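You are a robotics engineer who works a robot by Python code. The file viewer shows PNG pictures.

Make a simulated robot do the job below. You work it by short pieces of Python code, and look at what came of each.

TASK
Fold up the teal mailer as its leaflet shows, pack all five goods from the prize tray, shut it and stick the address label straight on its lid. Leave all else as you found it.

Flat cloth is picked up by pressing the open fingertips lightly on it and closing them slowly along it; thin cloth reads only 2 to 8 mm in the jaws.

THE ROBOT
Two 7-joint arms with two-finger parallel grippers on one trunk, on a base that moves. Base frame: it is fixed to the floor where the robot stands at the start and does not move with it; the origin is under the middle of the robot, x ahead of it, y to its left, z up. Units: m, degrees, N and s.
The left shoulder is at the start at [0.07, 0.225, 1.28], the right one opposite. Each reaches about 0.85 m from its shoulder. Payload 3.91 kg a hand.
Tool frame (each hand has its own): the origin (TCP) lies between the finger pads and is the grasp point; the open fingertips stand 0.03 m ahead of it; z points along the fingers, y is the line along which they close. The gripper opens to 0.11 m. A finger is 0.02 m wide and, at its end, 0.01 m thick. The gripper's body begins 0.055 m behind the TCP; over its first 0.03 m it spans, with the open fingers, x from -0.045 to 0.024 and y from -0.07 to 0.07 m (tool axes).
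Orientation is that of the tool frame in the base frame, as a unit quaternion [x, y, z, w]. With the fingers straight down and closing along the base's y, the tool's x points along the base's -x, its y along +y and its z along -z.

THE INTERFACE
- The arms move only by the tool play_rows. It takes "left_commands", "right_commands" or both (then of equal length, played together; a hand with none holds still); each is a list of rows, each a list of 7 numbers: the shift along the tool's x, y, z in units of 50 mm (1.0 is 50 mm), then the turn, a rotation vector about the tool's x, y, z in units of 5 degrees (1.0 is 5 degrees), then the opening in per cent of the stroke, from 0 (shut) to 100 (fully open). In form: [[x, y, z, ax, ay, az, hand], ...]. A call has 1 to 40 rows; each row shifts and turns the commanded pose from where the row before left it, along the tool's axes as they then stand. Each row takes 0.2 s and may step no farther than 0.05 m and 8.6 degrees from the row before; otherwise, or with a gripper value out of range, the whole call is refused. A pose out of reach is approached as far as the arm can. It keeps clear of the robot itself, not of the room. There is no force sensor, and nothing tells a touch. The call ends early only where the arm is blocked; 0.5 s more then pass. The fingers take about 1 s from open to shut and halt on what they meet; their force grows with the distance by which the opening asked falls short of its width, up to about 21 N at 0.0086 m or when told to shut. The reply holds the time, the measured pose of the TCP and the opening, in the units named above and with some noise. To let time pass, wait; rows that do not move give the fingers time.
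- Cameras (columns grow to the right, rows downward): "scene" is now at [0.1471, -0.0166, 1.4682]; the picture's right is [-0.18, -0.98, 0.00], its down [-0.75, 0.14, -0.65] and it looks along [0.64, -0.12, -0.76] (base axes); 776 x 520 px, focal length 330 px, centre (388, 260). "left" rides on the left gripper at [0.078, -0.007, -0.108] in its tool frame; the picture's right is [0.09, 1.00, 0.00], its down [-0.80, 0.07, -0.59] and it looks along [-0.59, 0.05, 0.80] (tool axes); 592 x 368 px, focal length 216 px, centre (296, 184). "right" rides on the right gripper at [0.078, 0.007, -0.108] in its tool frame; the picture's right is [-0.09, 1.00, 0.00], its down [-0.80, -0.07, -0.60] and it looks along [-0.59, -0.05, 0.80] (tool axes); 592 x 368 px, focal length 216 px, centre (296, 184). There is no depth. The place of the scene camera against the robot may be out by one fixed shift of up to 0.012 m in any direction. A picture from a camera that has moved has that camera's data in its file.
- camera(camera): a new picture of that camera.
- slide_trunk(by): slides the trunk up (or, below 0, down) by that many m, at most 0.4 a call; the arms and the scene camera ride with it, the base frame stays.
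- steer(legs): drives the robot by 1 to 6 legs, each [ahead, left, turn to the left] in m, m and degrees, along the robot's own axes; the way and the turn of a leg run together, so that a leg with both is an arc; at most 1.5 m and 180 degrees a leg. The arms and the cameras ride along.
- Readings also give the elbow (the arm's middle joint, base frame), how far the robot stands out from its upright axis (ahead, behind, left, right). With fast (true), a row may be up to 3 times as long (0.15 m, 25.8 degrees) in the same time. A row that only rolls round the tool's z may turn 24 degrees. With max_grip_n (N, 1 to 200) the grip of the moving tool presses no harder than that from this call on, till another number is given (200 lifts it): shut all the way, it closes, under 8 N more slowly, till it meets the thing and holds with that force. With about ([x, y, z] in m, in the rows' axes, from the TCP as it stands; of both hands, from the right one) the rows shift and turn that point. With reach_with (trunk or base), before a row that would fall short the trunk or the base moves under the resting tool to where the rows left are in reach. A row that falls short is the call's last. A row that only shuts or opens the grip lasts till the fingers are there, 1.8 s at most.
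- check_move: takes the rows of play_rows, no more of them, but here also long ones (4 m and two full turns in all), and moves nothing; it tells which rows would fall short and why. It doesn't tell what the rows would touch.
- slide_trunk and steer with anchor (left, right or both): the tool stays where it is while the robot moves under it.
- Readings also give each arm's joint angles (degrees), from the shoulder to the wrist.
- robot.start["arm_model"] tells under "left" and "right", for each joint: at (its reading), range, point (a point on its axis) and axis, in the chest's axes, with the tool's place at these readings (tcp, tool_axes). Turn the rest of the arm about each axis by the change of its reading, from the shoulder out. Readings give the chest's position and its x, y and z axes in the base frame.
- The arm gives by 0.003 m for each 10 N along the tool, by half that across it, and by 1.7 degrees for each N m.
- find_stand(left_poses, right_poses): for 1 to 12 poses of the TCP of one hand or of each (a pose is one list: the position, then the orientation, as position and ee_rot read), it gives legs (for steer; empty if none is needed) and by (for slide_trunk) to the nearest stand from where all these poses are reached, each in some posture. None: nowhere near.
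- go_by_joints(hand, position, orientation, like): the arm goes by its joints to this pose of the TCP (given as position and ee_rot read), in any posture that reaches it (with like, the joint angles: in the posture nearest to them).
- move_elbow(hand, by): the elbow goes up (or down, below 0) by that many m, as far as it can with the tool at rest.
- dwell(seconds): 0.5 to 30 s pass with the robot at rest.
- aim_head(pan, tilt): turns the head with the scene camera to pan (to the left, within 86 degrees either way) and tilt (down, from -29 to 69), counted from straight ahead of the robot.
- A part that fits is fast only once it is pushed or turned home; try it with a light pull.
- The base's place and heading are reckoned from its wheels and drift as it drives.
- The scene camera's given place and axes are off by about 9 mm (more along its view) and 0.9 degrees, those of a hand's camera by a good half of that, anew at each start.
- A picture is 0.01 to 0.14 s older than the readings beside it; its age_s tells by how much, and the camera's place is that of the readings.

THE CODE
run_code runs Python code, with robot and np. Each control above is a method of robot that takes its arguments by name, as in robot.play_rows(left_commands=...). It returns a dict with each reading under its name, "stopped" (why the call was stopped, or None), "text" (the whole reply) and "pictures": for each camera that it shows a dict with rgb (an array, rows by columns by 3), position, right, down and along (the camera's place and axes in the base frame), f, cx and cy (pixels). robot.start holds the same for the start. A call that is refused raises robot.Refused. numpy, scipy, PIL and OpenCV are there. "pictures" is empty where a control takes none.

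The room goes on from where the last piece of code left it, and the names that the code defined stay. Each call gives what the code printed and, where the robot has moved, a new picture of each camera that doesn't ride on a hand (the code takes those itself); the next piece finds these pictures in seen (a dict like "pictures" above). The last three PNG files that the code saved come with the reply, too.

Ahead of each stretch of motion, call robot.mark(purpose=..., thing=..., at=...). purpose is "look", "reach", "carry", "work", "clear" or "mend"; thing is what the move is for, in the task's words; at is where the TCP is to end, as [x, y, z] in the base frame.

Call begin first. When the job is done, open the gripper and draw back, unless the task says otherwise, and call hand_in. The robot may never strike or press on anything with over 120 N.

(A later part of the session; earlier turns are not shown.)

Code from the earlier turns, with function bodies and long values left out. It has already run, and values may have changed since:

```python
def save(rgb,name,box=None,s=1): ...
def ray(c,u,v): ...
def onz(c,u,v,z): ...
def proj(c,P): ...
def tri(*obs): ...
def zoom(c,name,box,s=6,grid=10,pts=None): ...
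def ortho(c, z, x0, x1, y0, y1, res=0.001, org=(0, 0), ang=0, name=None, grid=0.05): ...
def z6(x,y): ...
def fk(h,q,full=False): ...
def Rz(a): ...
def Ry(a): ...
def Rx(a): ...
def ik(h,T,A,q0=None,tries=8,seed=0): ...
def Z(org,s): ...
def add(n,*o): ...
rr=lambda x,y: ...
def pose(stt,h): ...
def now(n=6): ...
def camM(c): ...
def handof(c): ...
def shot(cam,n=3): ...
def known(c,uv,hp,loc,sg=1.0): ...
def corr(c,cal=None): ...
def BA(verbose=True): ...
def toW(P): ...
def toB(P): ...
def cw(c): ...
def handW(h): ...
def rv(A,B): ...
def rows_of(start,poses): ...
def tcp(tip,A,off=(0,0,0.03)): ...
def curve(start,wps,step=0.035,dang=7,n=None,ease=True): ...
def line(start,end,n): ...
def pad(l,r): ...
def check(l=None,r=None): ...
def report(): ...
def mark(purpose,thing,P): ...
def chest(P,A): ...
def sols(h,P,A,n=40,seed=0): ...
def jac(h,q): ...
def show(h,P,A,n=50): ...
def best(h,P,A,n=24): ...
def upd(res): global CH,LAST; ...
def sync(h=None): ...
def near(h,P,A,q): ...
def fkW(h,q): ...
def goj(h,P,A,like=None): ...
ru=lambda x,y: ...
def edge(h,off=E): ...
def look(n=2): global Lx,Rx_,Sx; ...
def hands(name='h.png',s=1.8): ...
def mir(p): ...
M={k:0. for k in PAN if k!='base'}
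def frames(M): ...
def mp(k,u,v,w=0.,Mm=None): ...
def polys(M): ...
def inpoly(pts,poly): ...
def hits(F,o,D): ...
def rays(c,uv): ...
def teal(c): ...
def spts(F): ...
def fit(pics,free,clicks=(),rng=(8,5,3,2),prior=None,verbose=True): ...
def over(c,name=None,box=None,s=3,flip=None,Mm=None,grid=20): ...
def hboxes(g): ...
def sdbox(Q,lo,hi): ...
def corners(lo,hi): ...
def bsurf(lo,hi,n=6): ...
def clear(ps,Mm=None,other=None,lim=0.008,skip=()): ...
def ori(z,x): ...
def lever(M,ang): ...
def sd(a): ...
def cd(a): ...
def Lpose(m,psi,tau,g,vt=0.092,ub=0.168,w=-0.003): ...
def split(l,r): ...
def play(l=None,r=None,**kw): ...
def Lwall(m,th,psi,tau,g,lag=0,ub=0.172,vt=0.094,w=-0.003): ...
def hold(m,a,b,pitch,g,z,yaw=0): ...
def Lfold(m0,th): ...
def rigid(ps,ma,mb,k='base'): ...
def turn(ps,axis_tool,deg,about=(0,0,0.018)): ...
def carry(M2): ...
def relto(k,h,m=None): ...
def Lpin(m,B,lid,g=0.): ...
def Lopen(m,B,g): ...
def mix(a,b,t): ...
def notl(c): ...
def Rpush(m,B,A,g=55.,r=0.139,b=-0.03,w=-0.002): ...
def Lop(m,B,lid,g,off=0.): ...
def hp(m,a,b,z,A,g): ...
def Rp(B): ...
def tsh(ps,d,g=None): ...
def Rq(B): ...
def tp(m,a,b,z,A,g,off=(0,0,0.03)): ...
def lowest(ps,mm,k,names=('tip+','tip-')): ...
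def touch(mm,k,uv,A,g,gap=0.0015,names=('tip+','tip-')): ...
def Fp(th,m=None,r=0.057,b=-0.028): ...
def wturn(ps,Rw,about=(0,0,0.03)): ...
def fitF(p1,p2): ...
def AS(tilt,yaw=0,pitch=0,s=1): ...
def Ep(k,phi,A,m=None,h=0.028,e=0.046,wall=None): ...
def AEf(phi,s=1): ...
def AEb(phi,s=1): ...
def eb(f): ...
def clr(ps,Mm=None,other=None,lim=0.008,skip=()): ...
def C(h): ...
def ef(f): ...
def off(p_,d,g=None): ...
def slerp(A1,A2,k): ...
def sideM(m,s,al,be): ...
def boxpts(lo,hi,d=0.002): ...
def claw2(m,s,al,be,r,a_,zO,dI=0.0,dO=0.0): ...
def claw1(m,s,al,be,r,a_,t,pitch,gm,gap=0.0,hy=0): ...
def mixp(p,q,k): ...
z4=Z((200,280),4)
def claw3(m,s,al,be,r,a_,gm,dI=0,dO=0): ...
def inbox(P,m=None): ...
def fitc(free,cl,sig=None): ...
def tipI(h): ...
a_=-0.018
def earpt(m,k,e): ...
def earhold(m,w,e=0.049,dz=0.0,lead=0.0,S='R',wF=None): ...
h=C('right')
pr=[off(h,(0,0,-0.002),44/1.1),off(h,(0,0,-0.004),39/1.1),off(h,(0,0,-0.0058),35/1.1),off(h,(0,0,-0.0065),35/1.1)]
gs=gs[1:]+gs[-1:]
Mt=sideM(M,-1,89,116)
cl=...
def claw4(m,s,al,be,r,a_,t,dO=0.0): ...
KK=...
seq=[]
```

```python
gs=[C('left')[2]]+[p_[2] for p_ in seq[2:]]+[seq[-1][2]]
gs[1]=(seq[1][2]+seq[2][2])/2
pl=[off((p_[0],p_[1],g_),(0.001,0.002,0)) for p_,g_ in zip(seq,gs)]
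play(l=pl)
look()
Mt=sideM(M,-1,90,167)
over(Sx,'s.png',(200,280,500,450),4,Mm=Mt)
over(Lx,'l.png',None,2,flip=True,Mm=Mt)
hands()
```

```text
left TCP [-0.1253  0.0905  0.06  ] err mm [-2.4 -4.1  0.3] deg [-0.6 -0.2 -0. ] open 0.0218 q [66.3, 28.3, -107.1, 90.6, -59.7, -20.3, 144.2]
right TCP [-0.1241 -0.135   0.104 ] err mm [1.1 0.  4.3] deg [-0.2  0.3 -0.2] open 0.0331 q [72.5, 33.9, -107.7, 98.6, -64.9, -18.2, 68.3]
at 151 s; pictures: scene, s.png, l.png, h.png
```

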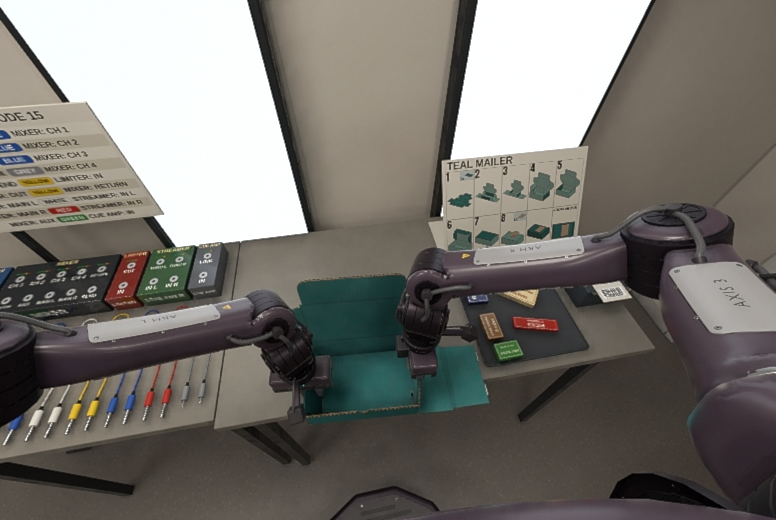

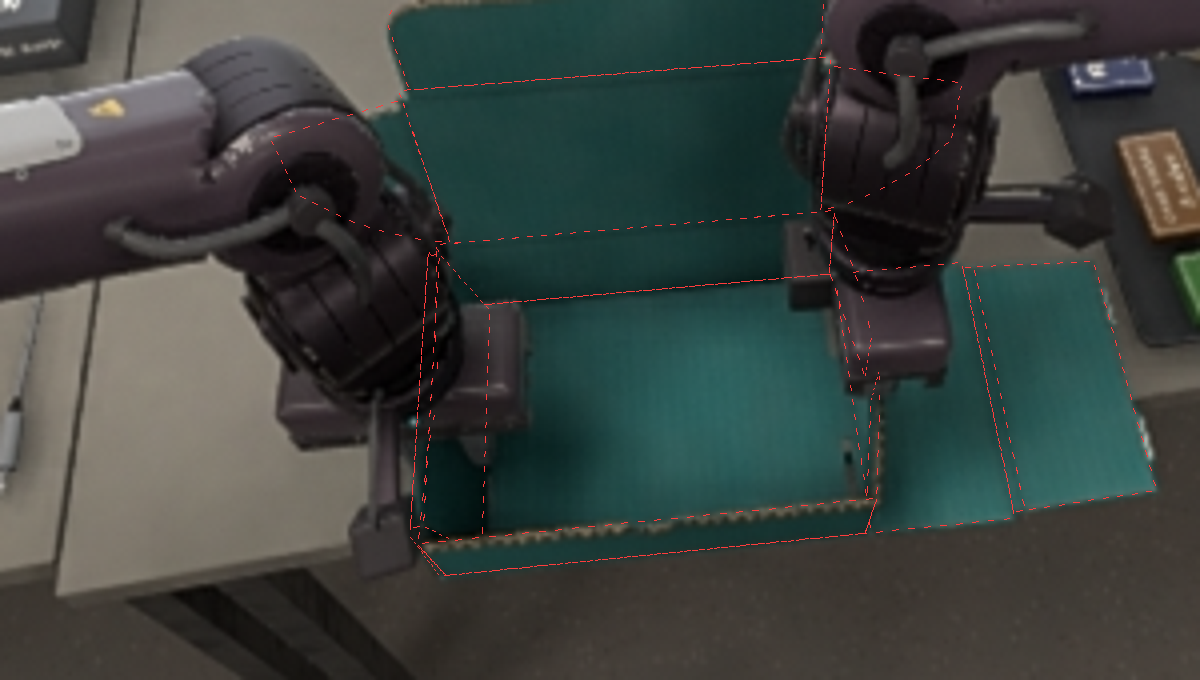

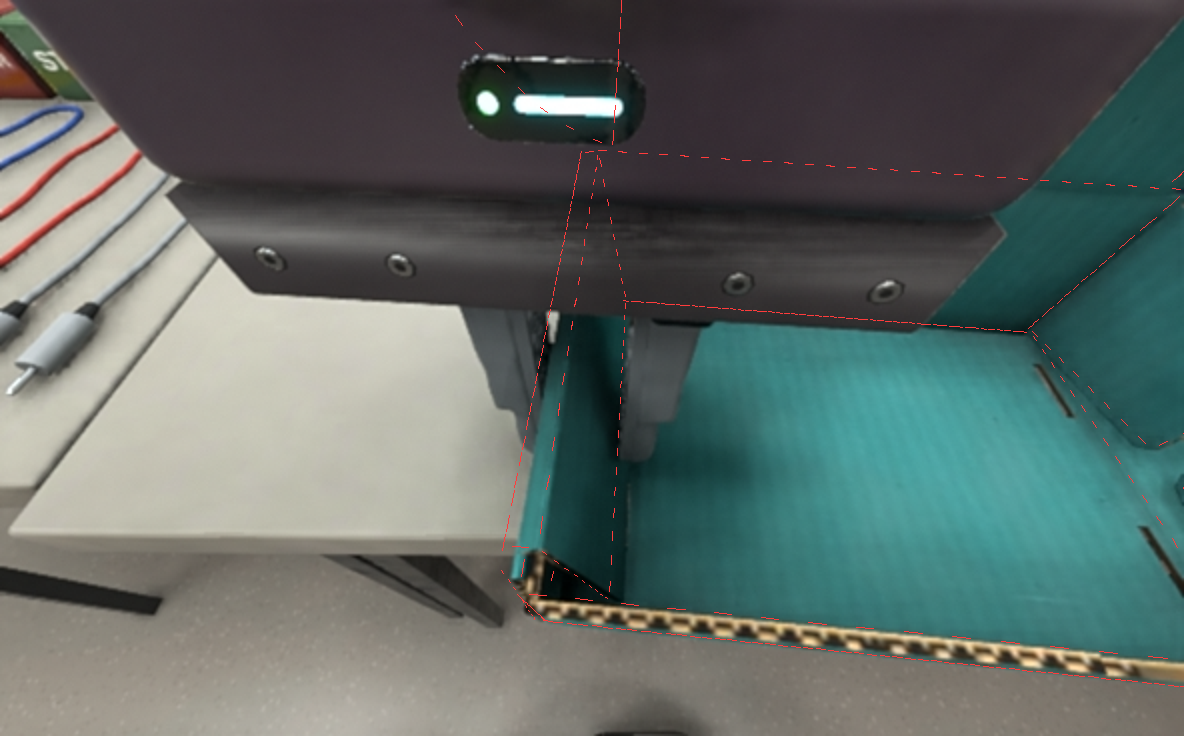

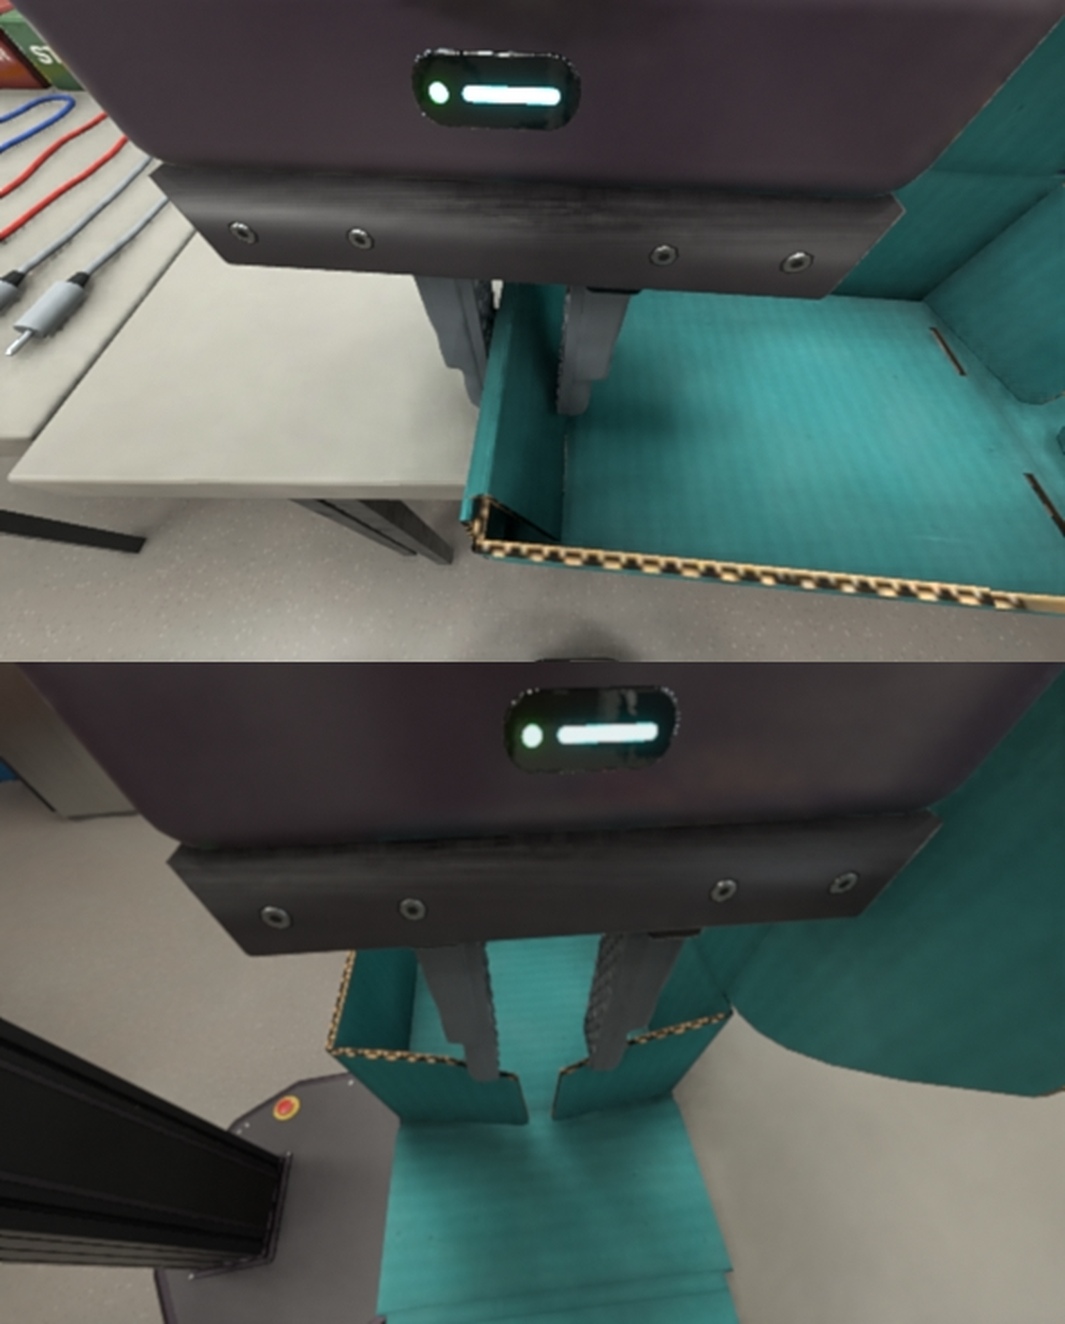

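```python
p1,_=claw4(M,-1,90,173,.054,a_,0.5); p2,_=claw4(M,-1,90,180,.054,a_,0)
print(p1[0],p1[2]*1.1,p2[0],p2[2]*1.1)
pl=[off(p1,(0.001,0.003,0),9),off(p2,(0.001,0.003,0),0),off(p2,(0.001,0.003,0),0),off(p2,(0.001,0.003,0),0)]
mark('work','teal mailer: lock left tabs in their slots',pl[-1][0])
play(l=pl)
look()
Mt=sideM(M,-1,90,180)
over(Sx,'s.png',(200,280,500,450),4,Mm=Mt)
over(Lx,'l.png',None,2,flip=True,Mm=Mt)
def zh(c,name,box,s=5):
    from PIL import Image
    im=Image.fromarray(c['rgb']).rotate(180).crop(tuple(int(x/2) for x in box)); im=im.resize((im.width*s,im.height*s),Image.LANCZOS); im.save(name)
zh(Lx,'z.png',(400,280,800,680),5)
```

```text
[-0.12363066  0.09513611  0.05838828] 15.659675119602648 [-0.12338129  0.09814359  0.0575    ] 9.10000000000002
left TCP [-0.1239  0.0997  0.057 ] err mm [-1.5 -1.4 -0.5] deg [-0.2 -0.3 -0. ] open 0.0091 q [66.3, 28.3, -107.5, 90.0, -60.3, -21.0, 144.1]
right TCP [-0.1247 -0.135   0.1025] err mm [0.4 0.1 2.8] deg [-0.2  0.2 -0.1] open 0.0347 q [72.5, 34.1, -107.8, 98.9, -64.7, -18.5, 68.3]
Traceback (most recent call last):
  File "code117", line 13, in <module>
    zh(Lx,'z.png',(400,280,800,680),5)
    ~~^^^^^^^^^^^^^^^^^^^^^^^^^^^^^^^^
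  File "code117", line 12, in zh
    im=Image.fromarray(c['rgb']).rotate(180).crop(tuple(int(x/2) for x in box)); im=im.resize((im.width*s,im.height*s),Image.LANCZOS); im.save(name)
       ~~~~~~~~~~~~~~~^^^^^^^^^^
TypeError: Cannot handle this data type: (1, 1, 3), <f8
at 152 s; pictures: scene, s.png, l.png
```

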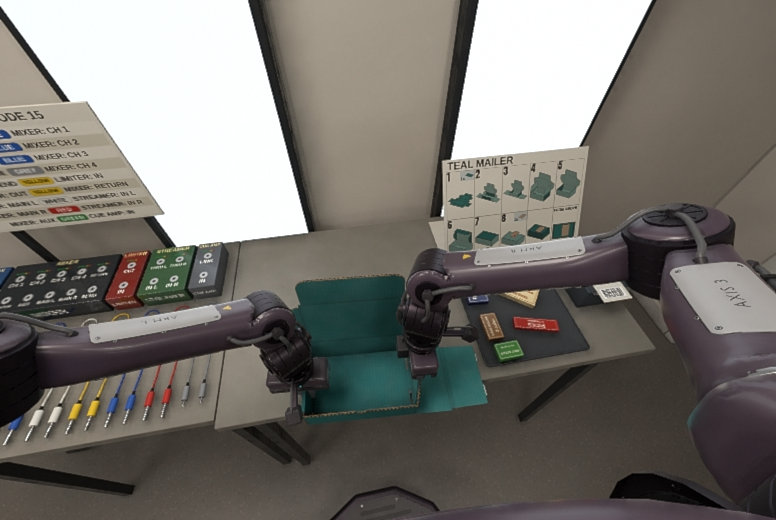

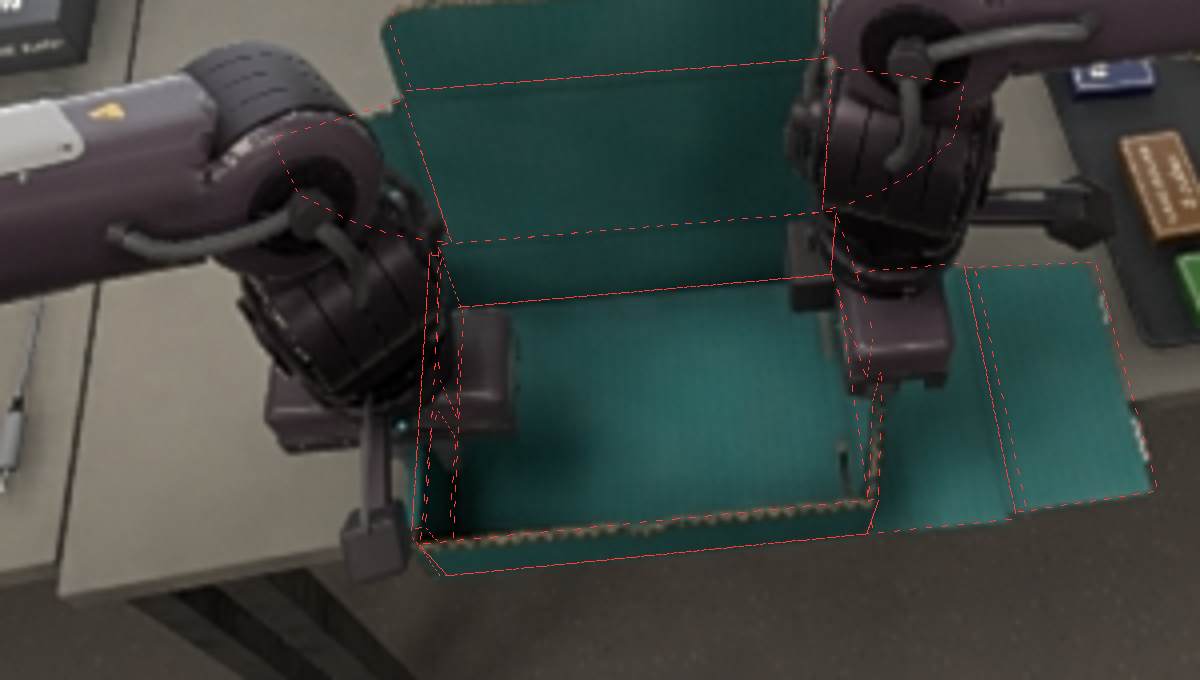

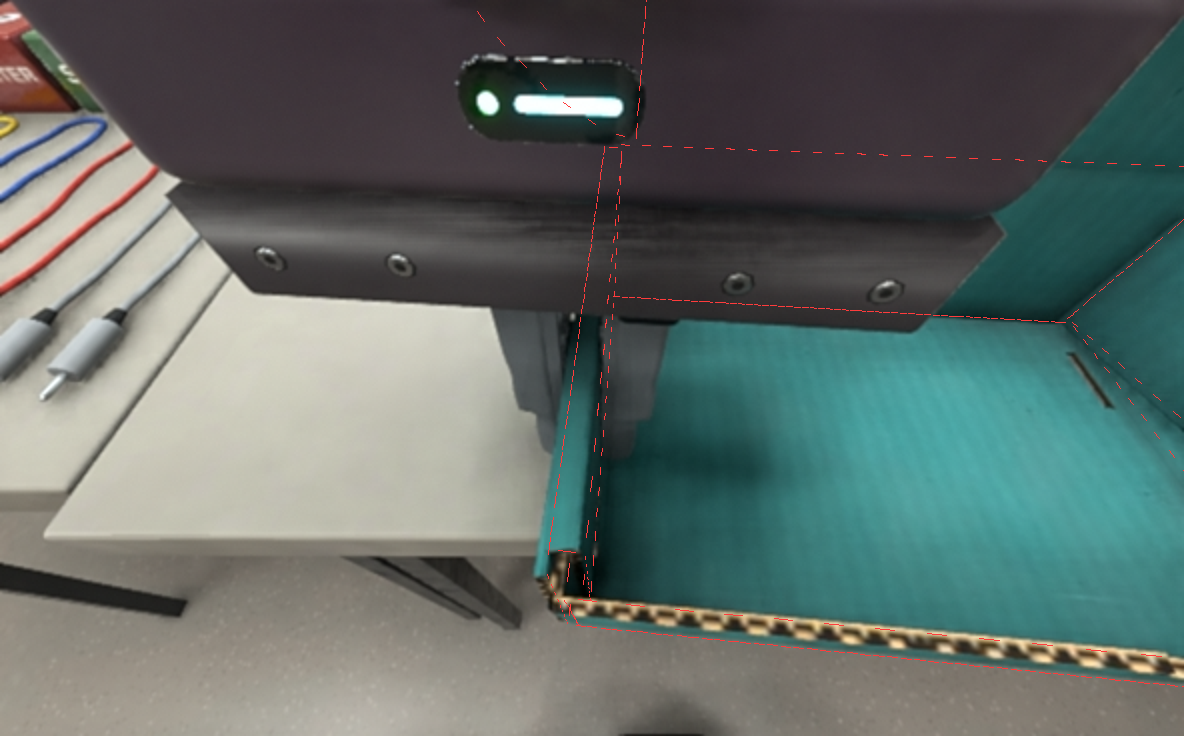

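```python
def zh(c,name,box,s=5):
    from PIL import Image
    im=Image.fromarray(np.clip(c['rgb'],0,255).astype('uint8')).rotate(180).crop(tuple(int(x/2) for x in box)); im=im.resize((im.width*s,im.height*s),Image.LANCZOS); im.save(name)
h=C('left')
mark('clear','teal mailer: left side wall',h[0])
play(l=[off(h,(0,0,0),28)])
look()
over(Sx,'s.png',(200,280,500,450),4,Mm=Mt)
zh(Lx,'z.png',(400,280,800,680),5)
```

```text
left TCP [-0.1244  0.0999  0.0574] err mm [-2.  -1.3 -0.1] deg [-0.2  0.  -0.1] open 0.031 q [66.3, 28.3, -107.5, 89.8, -60.5, -20.8, 144.0]
right TCP [-0.1249 -0.1355  0.1022] err mm [ 0.3 -0.5  2.5] deg [-0.2  0.2 -0.1] open 0.0338 q [72.4, 34.1, -107.8, 98.8, -64.6, -18.6, 68.3]
at 154 s; pictures: scene, s.png, z.png
```

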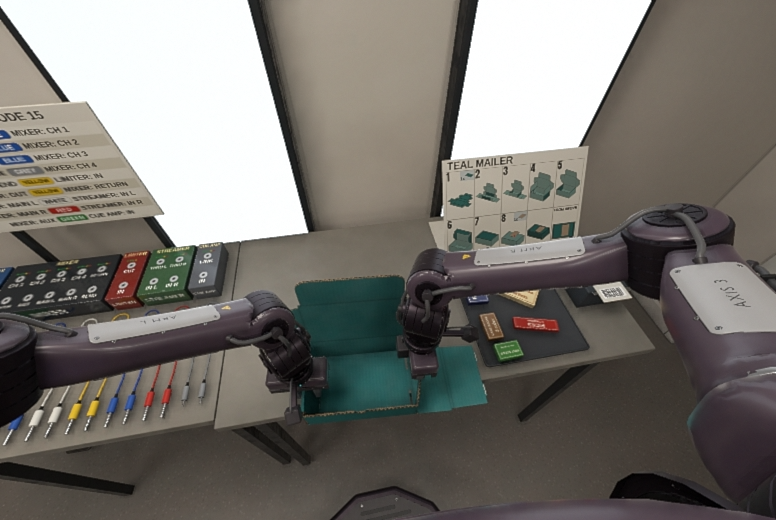

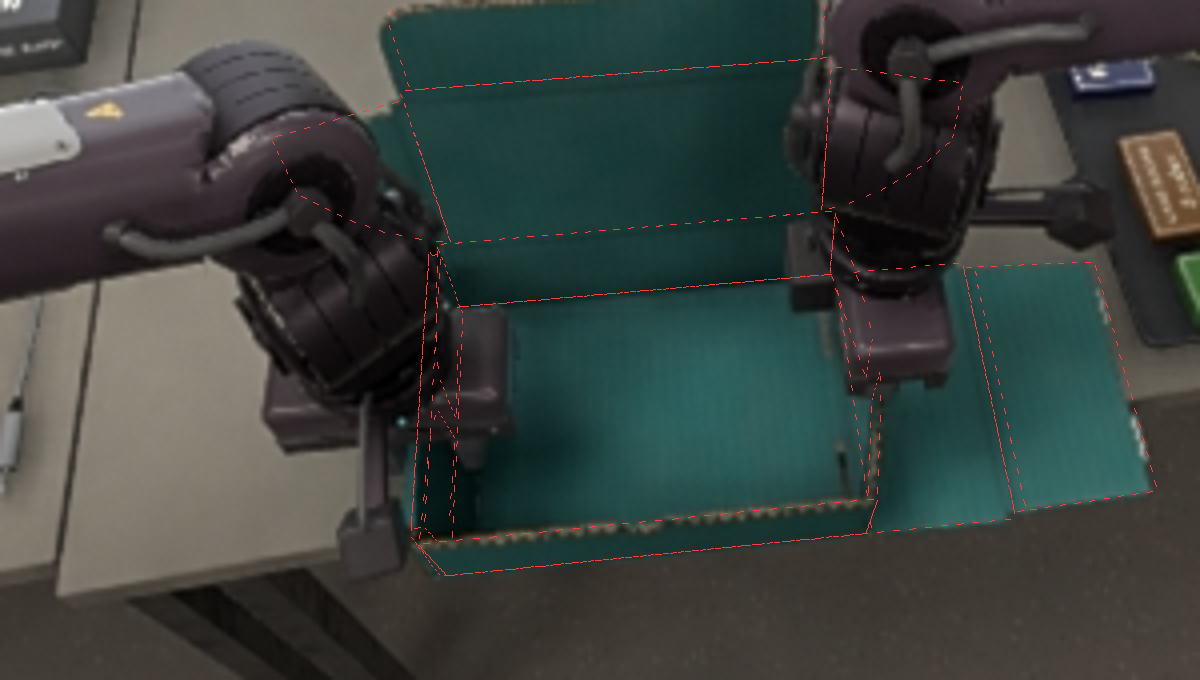

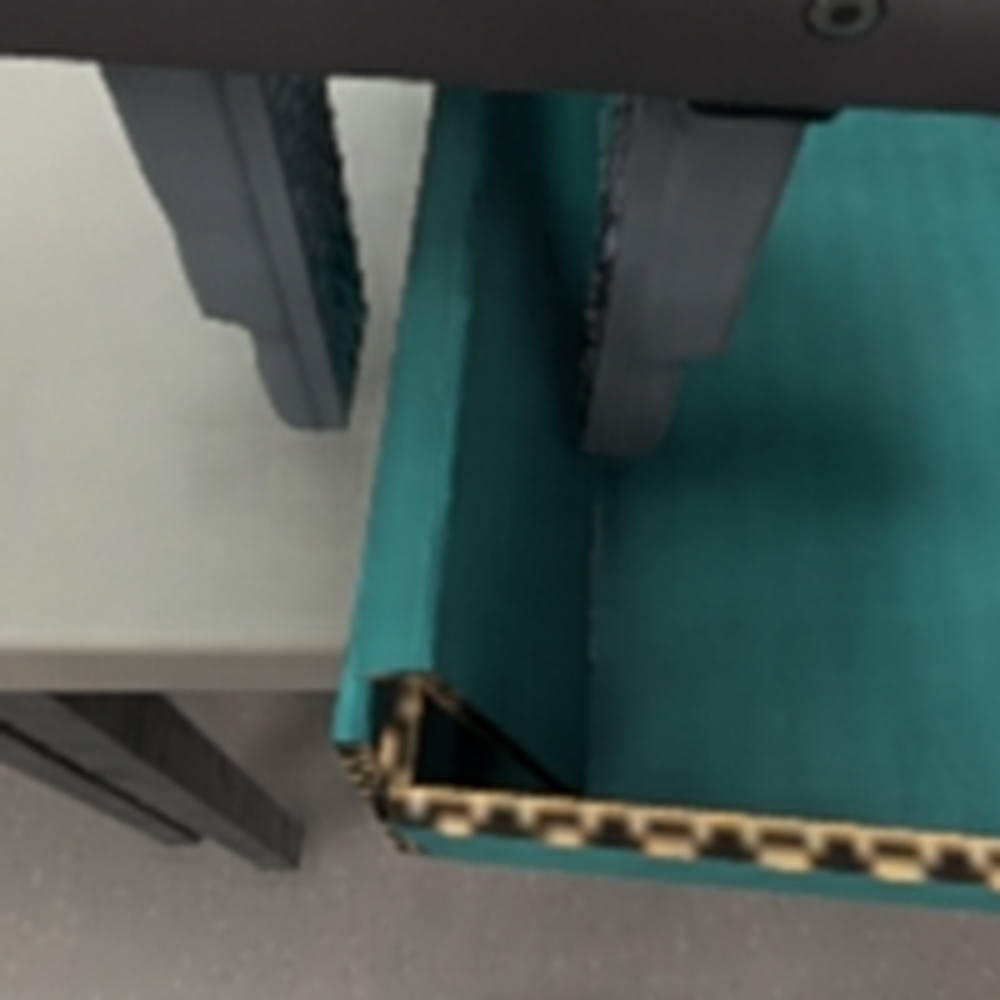

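```python
h=C('left')
pl=[off(h,(0,0,-0.008),28),off(h,(0,0,-0.016),24),off(h,(0,0,-0.0185),0),off(h,(0,0,-0.0185),0),off(h,(0,0,-0.0185),0),off(h,(0,0,-0.0185),0)]
mark('work','teal mailer: press left tabs home',pl[-1][0])
play(l=pl)
look(3)
M.update(v=-13.5)
Mt=sideM(M,-1,90,180)
over(Sx,'s.png',(200,280,500,450),4,Mm=Mt)
zh(Lx,'z.png',(400,280,800,736),5)
over(Lx,'l.png',None,2,flip=True,Mm=Mt)
```

```text
left TCP [-0.1227  0.0998  0.0409] err mm [-0.3 -1.3  1.9] deg [ 0.  -0.   0.1] open 0.0088 q [64.5, 27.0, -107.9, 86.6, -58.6, -21.0, 142.1]
right TCP [-0.125  -0.1356  0.1021] err mm [ 0.2 -0.5  2.4] deg [-0.2  0.2 -0.1] open 0.0339 q [72.4, 34.0, -107.8, 98.7, -64.6, -18.5, 68.2]
at 155 s; pictures: scene, s.png, z.png, l.png
```

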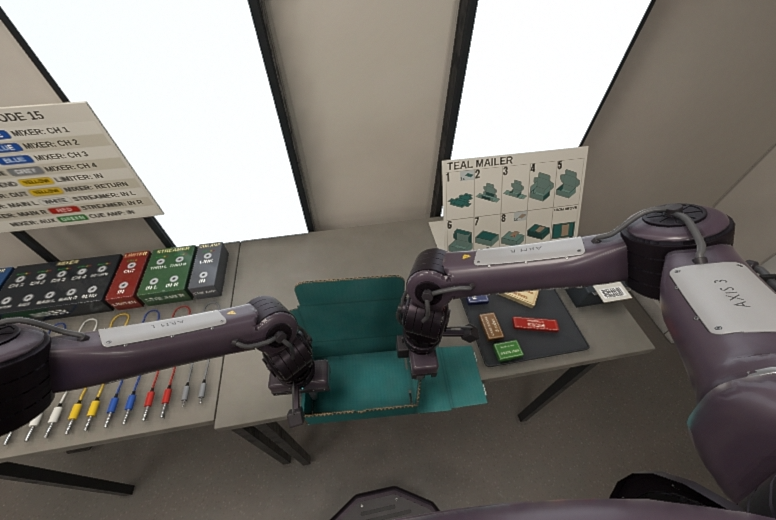

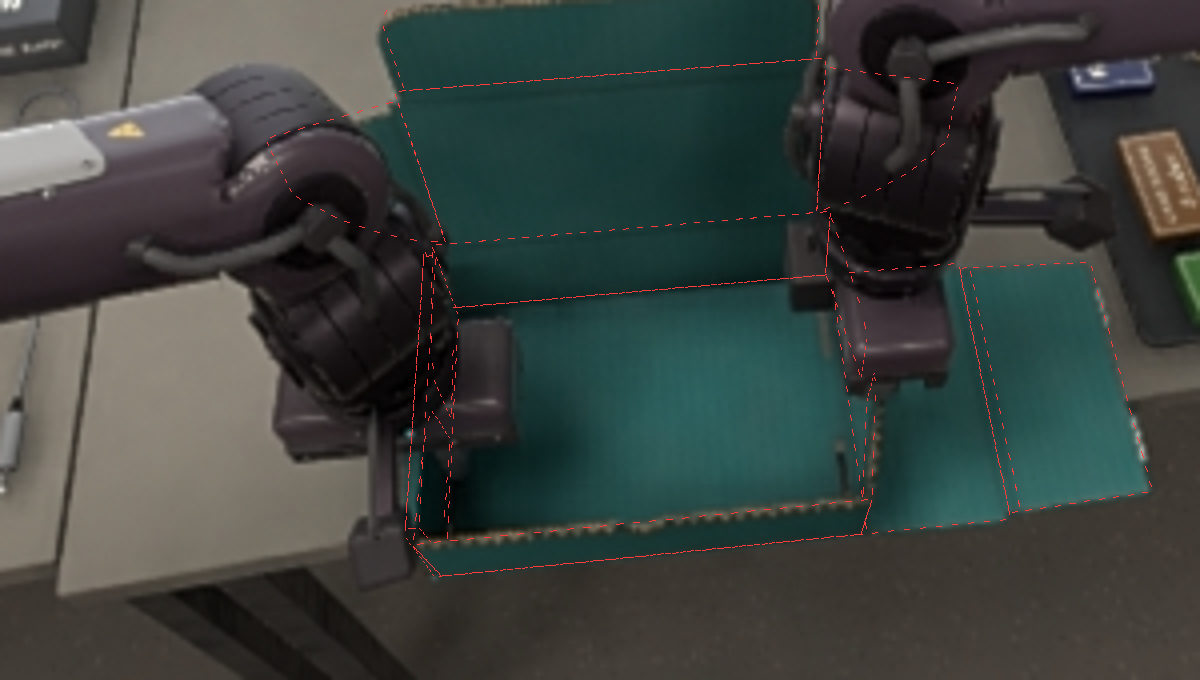

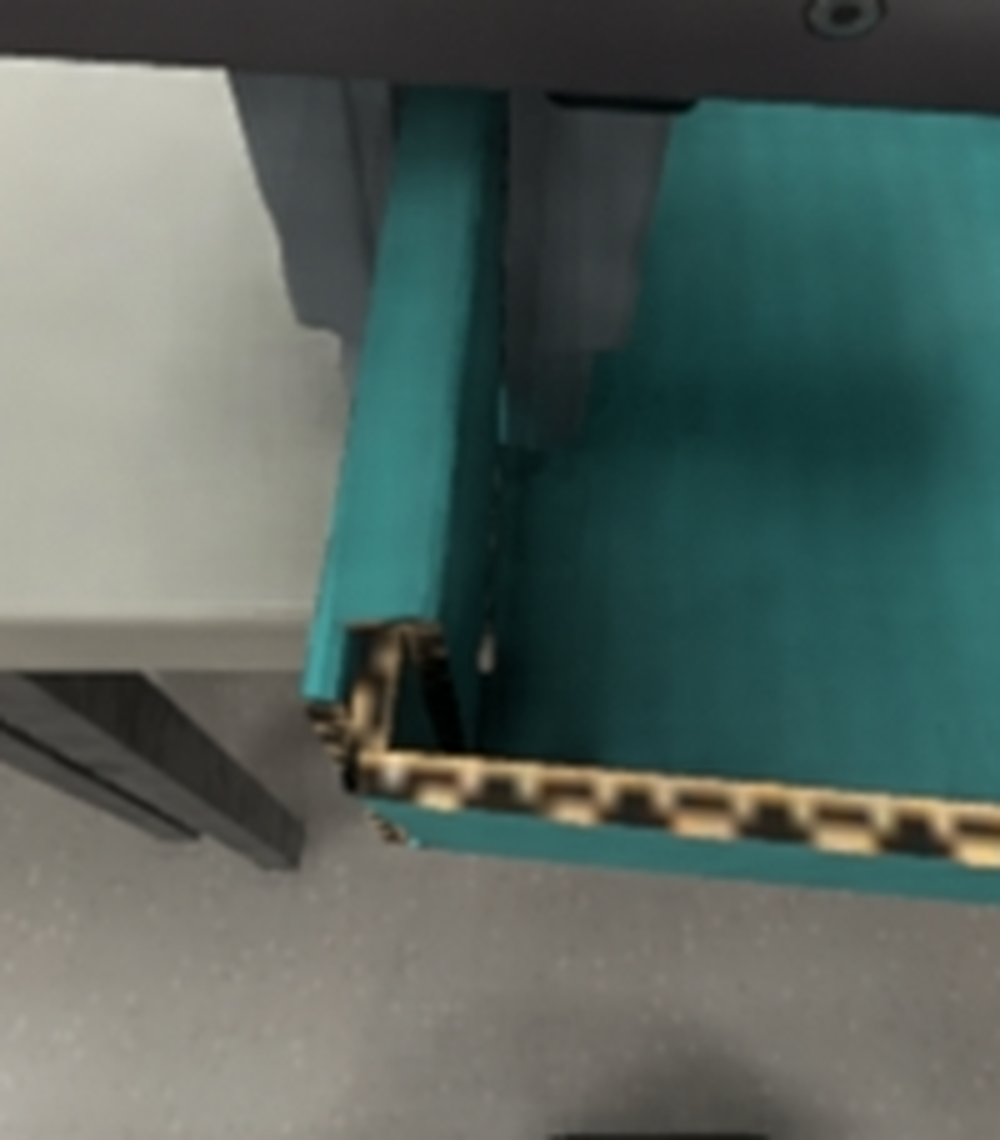

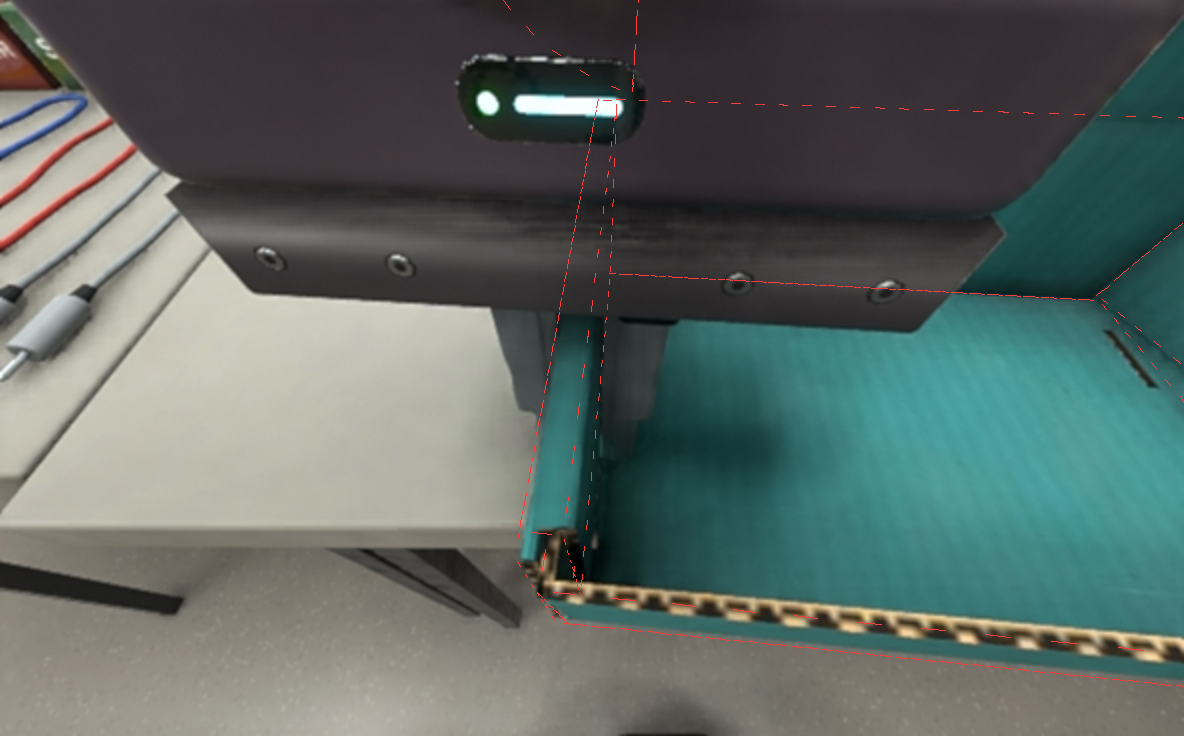

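```python
h=C('left')
pl=[off(h,(0,0,-0.003),0),off(h,(0,0,-0.006),0),off(h,(0,0,-0.009),0),off(h,(0,0,-0.009),0)]
play(l=pl)
look(3)
zh(Lx,'z.png',(400,280,800,736),5)
over(Lx,'l.png',None,2,flip=True,Mm=Mt)
```

```text
left TCP [-0.1237  0.0994  0.0379] err mm [-1.3 -1.7  7.9] deg [ 0.  -0.1 -0. ] open 0.0091 q [64.1, 26.7, -107.8, 85.7, -58.3, -20.9, 141.6]
right TCP [-0.1242 -0.1353  0.1018] err mm [ 0.9 -0.2  2.1] deg [-0.2 -0.  -0.1] open 0.0339 q [72.4, 34.0, -107.9, 98.4, -64.5, -18.5, 68.0]
at 156 s; pictures: scene, z.png, l.png
```

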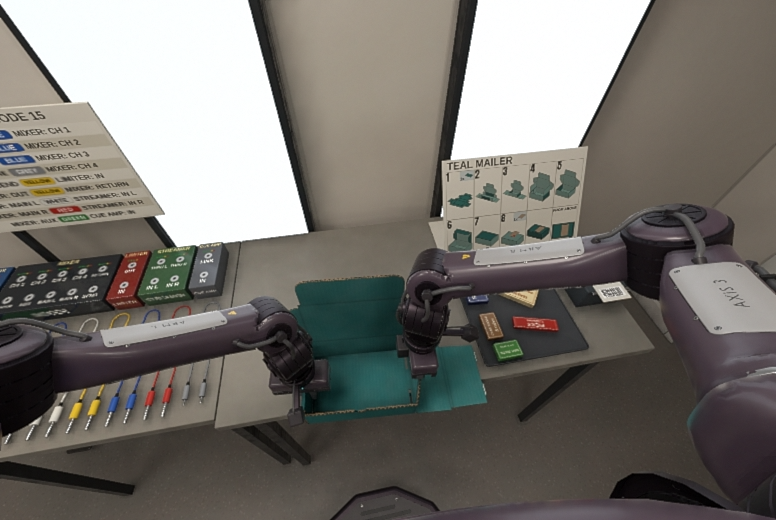

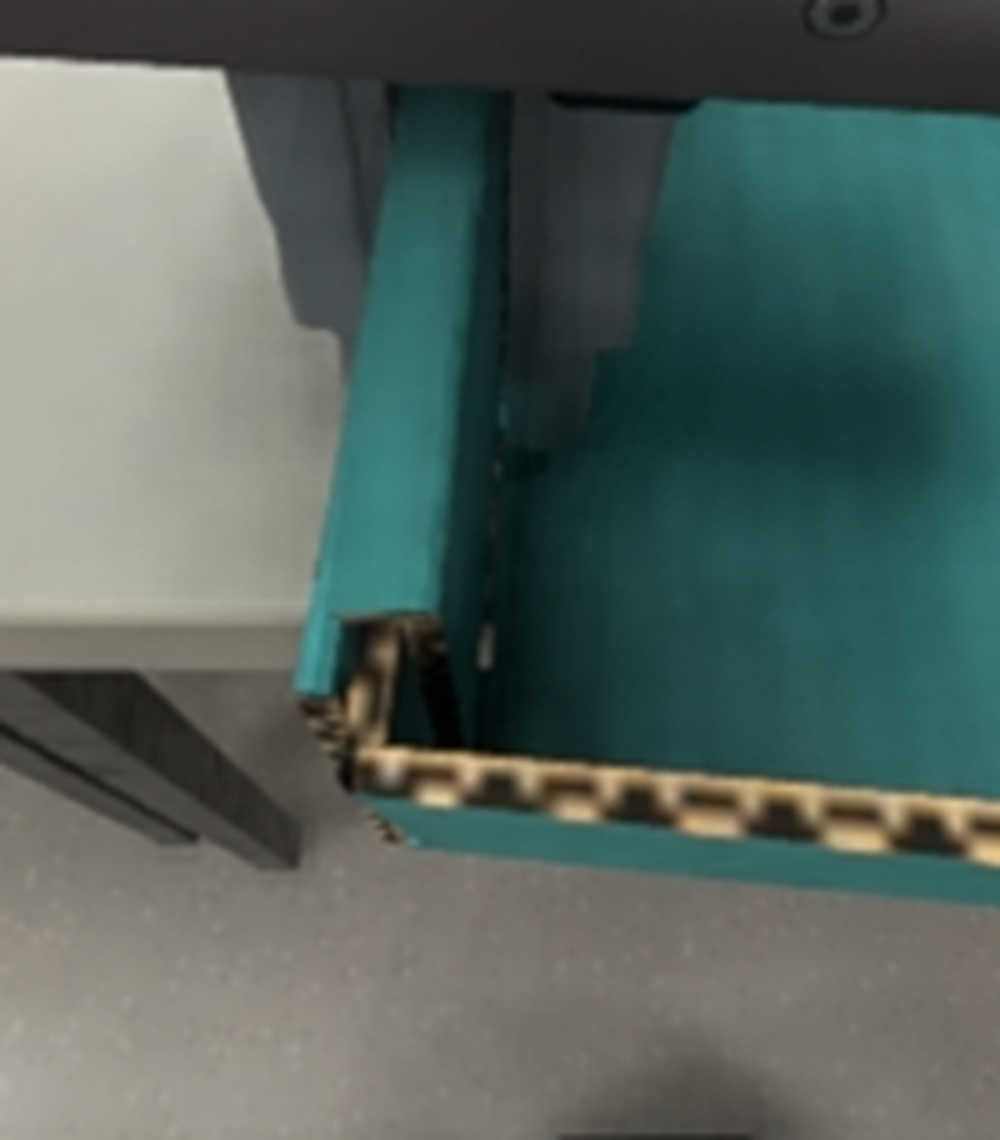

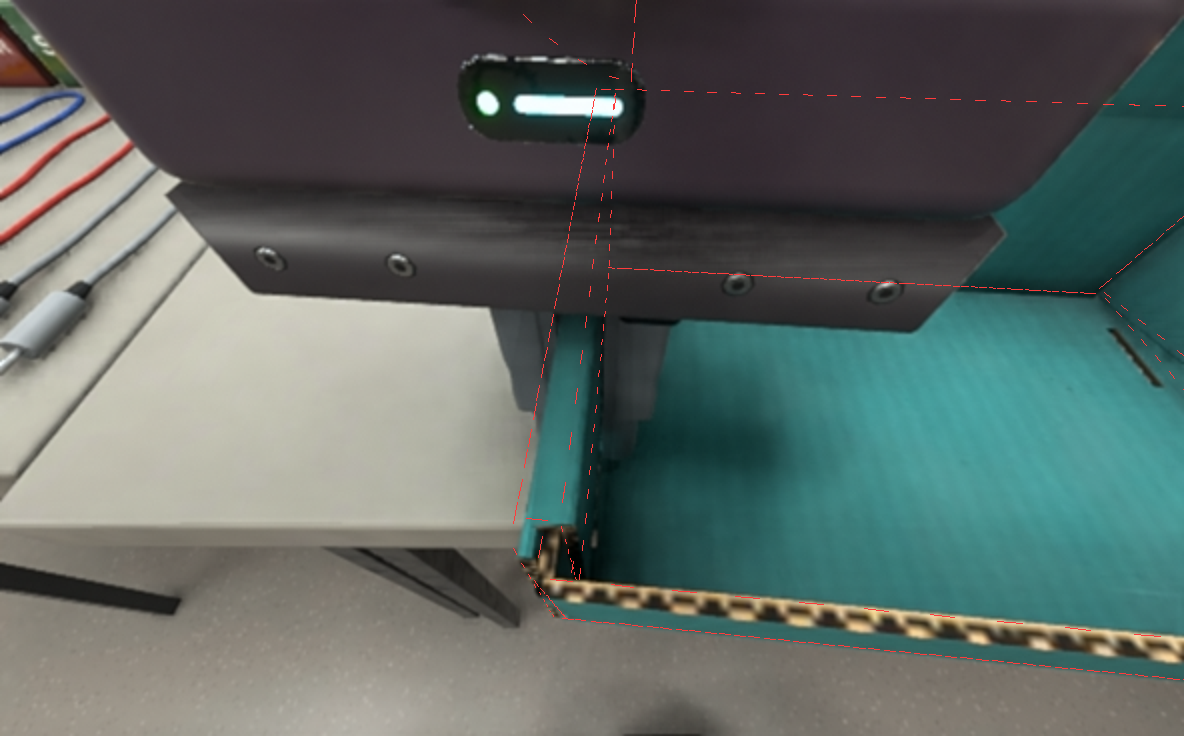

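```python
h=C('left')
pl=[off(h,(0,0,0.006),0),off(h,(0,0,0.007),20),off(h,(0,0,0.007),20)]
play(l=pl)
look(3)
zh(Lx,'z.png',(400,280,800,736),5)
over(Sx,'s.png',(200,280,500,450),4,Mm=Mt)
```

```text
left TCP [-0.1224  0.1     0.037 ] err mm [-0.1 -1.2 -0. ] deg [ 0.  -0.1 -0.1] open 0.0219 q [64.0, 27.0, -107.9, 86.3, -58.2, -21.3, 141.7]
right TCP [-0.1237 -0.1364  0.1023] err mm [ 1.4 -1.4  2.5] deg [-0.1  0.3 -0.1] open 0.0337 q [72.4, 34.1, -107.8, 98.8, -64.7, -18.5, 68.3]
at 157 s; pictures: scene, z.png, s.png
```

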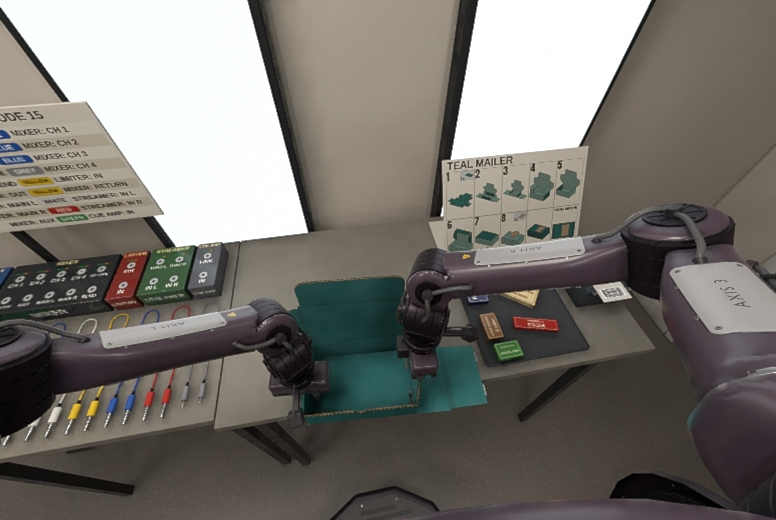

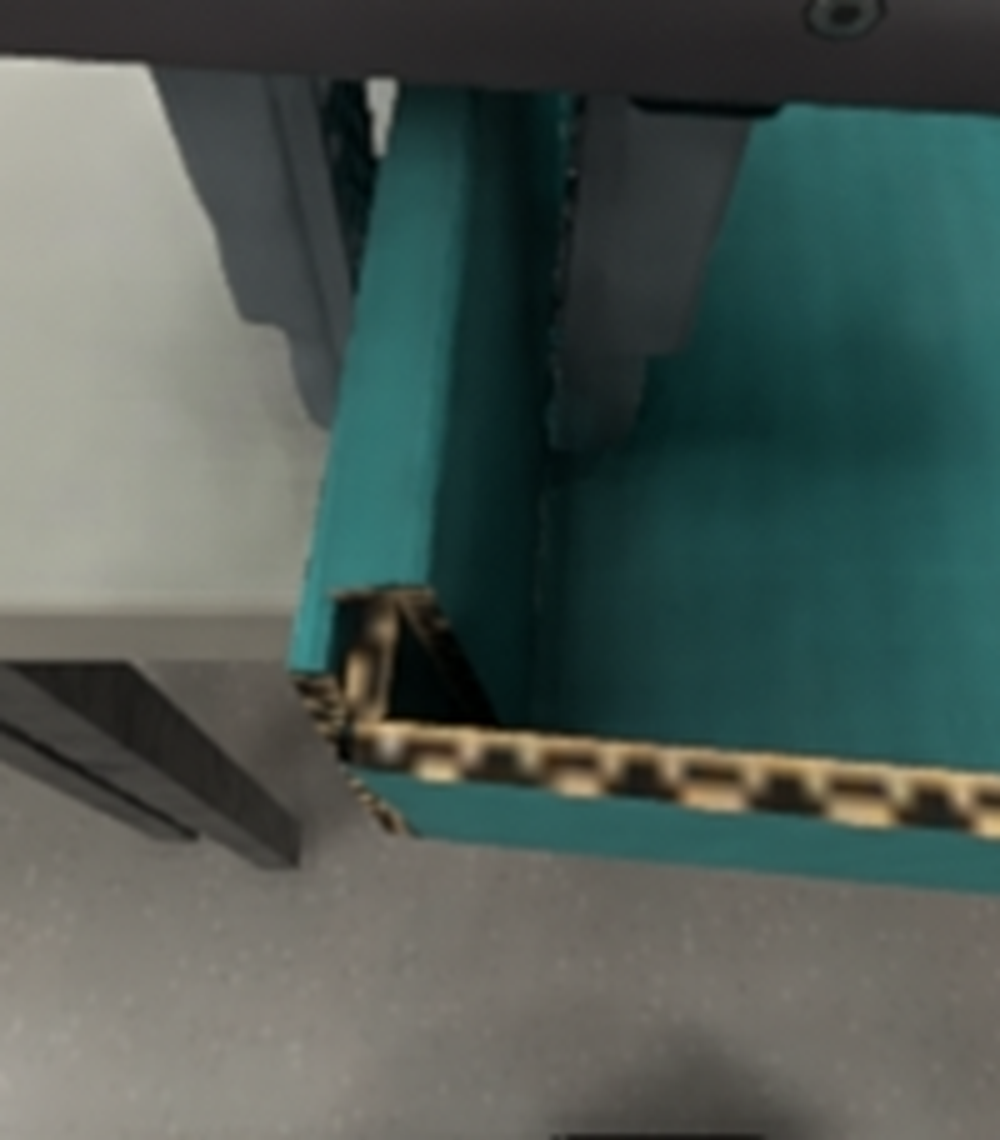

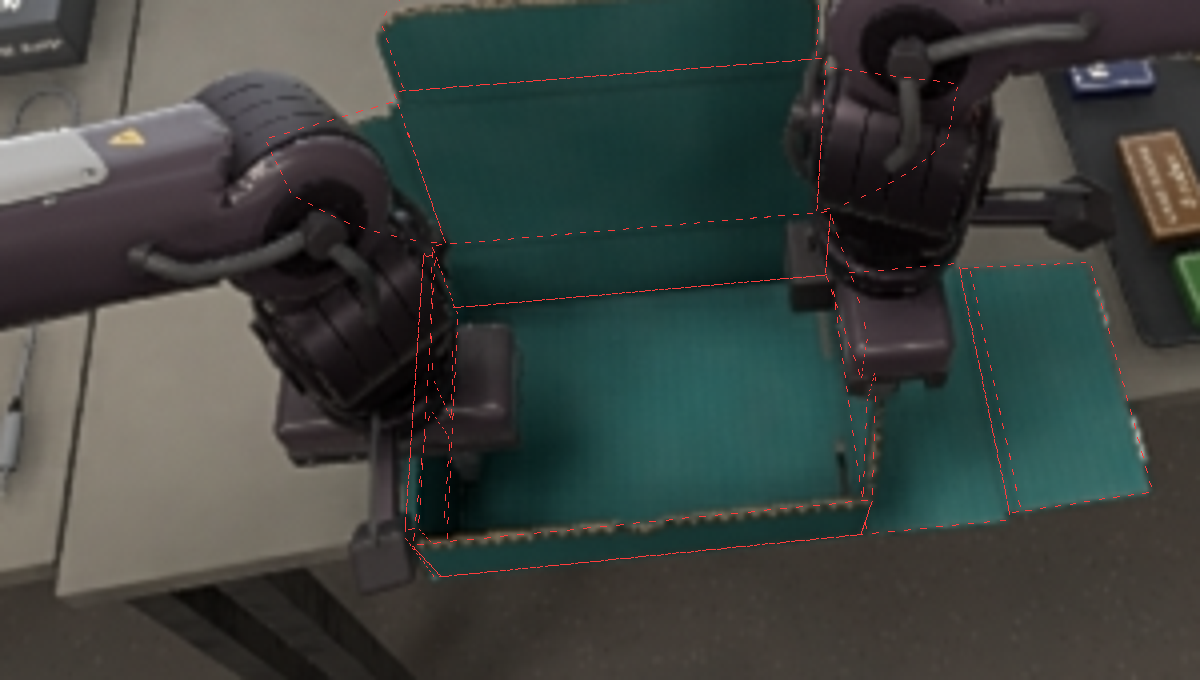

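```python
M.update(sL=90,pL=87,iL=87)
cl=[(Lx,ru(400+335/2.5,280+597/2.5),'pL',(-0.0715,0.196,-0.0013)),(Lx,ru(400+430/2.5,280+590/2.5),'pL',(-0.0715,0.2025,-0.0013)),(Lx,ru(400+405/2.5,280+832/2.5),'base',(-0.075,0.1165))]
for c_ in cl: print(np.round(np.array(proj(cw(Lx),mp(c_[2],*c_[3],M))).ravel()[:2],1),np.round(c_[1],1))
h=C('left'); print(inbox(h[0]),inbox(handW('left')[0]))
bC=inbox(h[0])[1]
def palm(m,s,pitch,ztip,a_,bC,g):
    A=Rz(m['yaw'])@AS(0,0,pitch,s); return tp(m,a_,bC,ztip,A,g)
pp=palm(M,-1,22,0.0137+0.003,0.018,bC,20)
edge_=pp[0]+pp[1]@np.array([0.024,0,-0.055]); print('palm edge',inbox(edge_))
pl=curve(h,[pp],n=4)
for p_ in pl: print(np.round(p_[0],4),[o for o in clear(p_,M,C('right')) if o[0][:3] not in('tip','fin') or o[1] in('base','table')])
print(check(pl,None))
```

```text
[334.3 107. ] [325.  108.6]
[310.6 105.4] [306. 110.]
Traceback (most recent call last):
  File "code122", line 3, in <module>
    for c_ in cl: print(np.round(np.array(proj(cw(Lx),mp(c_[2],*c_[3],M))).ravel()[:2],1),np.round(c_[1],1))
                                                      ~~^^^^^^^^^^^^^^^^
  File "code24", line 27, in mp
    R,t=frames(Mm or M)[k]; return R@np.array([u,v,w])+t
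                                   ~^~~~~~~~~~~~~~~~~~
TypeError: unsupported operand type(s) for *: 'float' and 'dict'
at 157 s; pictures: none, as the robot has not moved
```

```python
h=C('left'); print(inbox(h[0]),inbox(handW('left')[0]))
bC=inbox(h[0])[1]
def palm(m,s,pitch,ztip,a_,bC,g):
    A=Rz(m['yaw'])@AS(0,0,pitch,s); return tp(m,a_,bC,ztip,A,g)
pp=palm(M,-1,22,0.0137+0.003,0.016,bC,20)
edge_=pp[0]+pp[1]@np.array([0.024,0,-0.055]); print('palm edge',inbox(edge_))
pl=curve(h,[pp],n=4)
for p_ in pl: print(np.round(p_[0],4),[o for o in clear(p_,M,C('right')) if o[0][:3] not in('tip','fin') or o[1] in('base','table')])
print(check(pl,None))
```

```text
[-0.01702767  0.11362512  0.037     ] [-0.0169853   0.11243444  0.03696801]
palm edge [-0.03809397  0.11362512  0.08652007]
[-0.1178  0.1008  0.0386] [('tip-', 'base', 6), ('tip+', 'table', 7), ('tip-', 'table', 7)]
[-0.1115  0.1002  0.0408] [('tip-', 'base', 8)]
[-0.1053  0.0997  0.0429] [('body', 'sL', 7), ('body', 'pL', 6), ('body', 'iL', 6)]
[-0.1007  0.0993  0.0445] [('body', 'sL', 5), ('body', 'pL', 5), ('body', 'iL', 5)]
every row is in reach
at 157 s; pictures: scene
```

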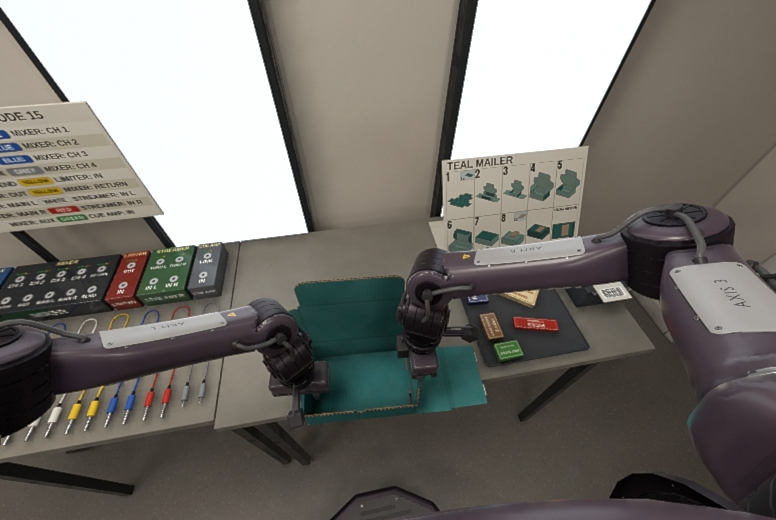

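```python
pp=palm(M,-1,22,0.0167,0.026,bC,20)
pl=curve(h,[pp],n=4)+[off(pp,(0,0,-0.005)),off(pp,(0,0,-0.009))]
play(l=pl)
look(3)
zh(Lx,'z.png',(400,280,800,736),5)
over(Sx,'s.png',(200,280,500,450),4)
```

```text
left TCP [-0.0915  0.0967  0.0399] err mm [-0.8 -1.9  4.4] deg [-0.2  0.4 -0.2] open 0.0219 q [64.1, 31.7, -114.6, 94.5, -35.5, -41.1, 134.6]
right TCP [-0.1249 -0.1362  0.1014] err mm [ 0.2 -1.1  1.6] deg [-0.2  0.1 -0.1] open 0.0341 q [72.4, 34.0, -107.8, 98.5, -64.6, -18.4, 68.1]
at 159 s; pictures: scene, z.png, s.png
```

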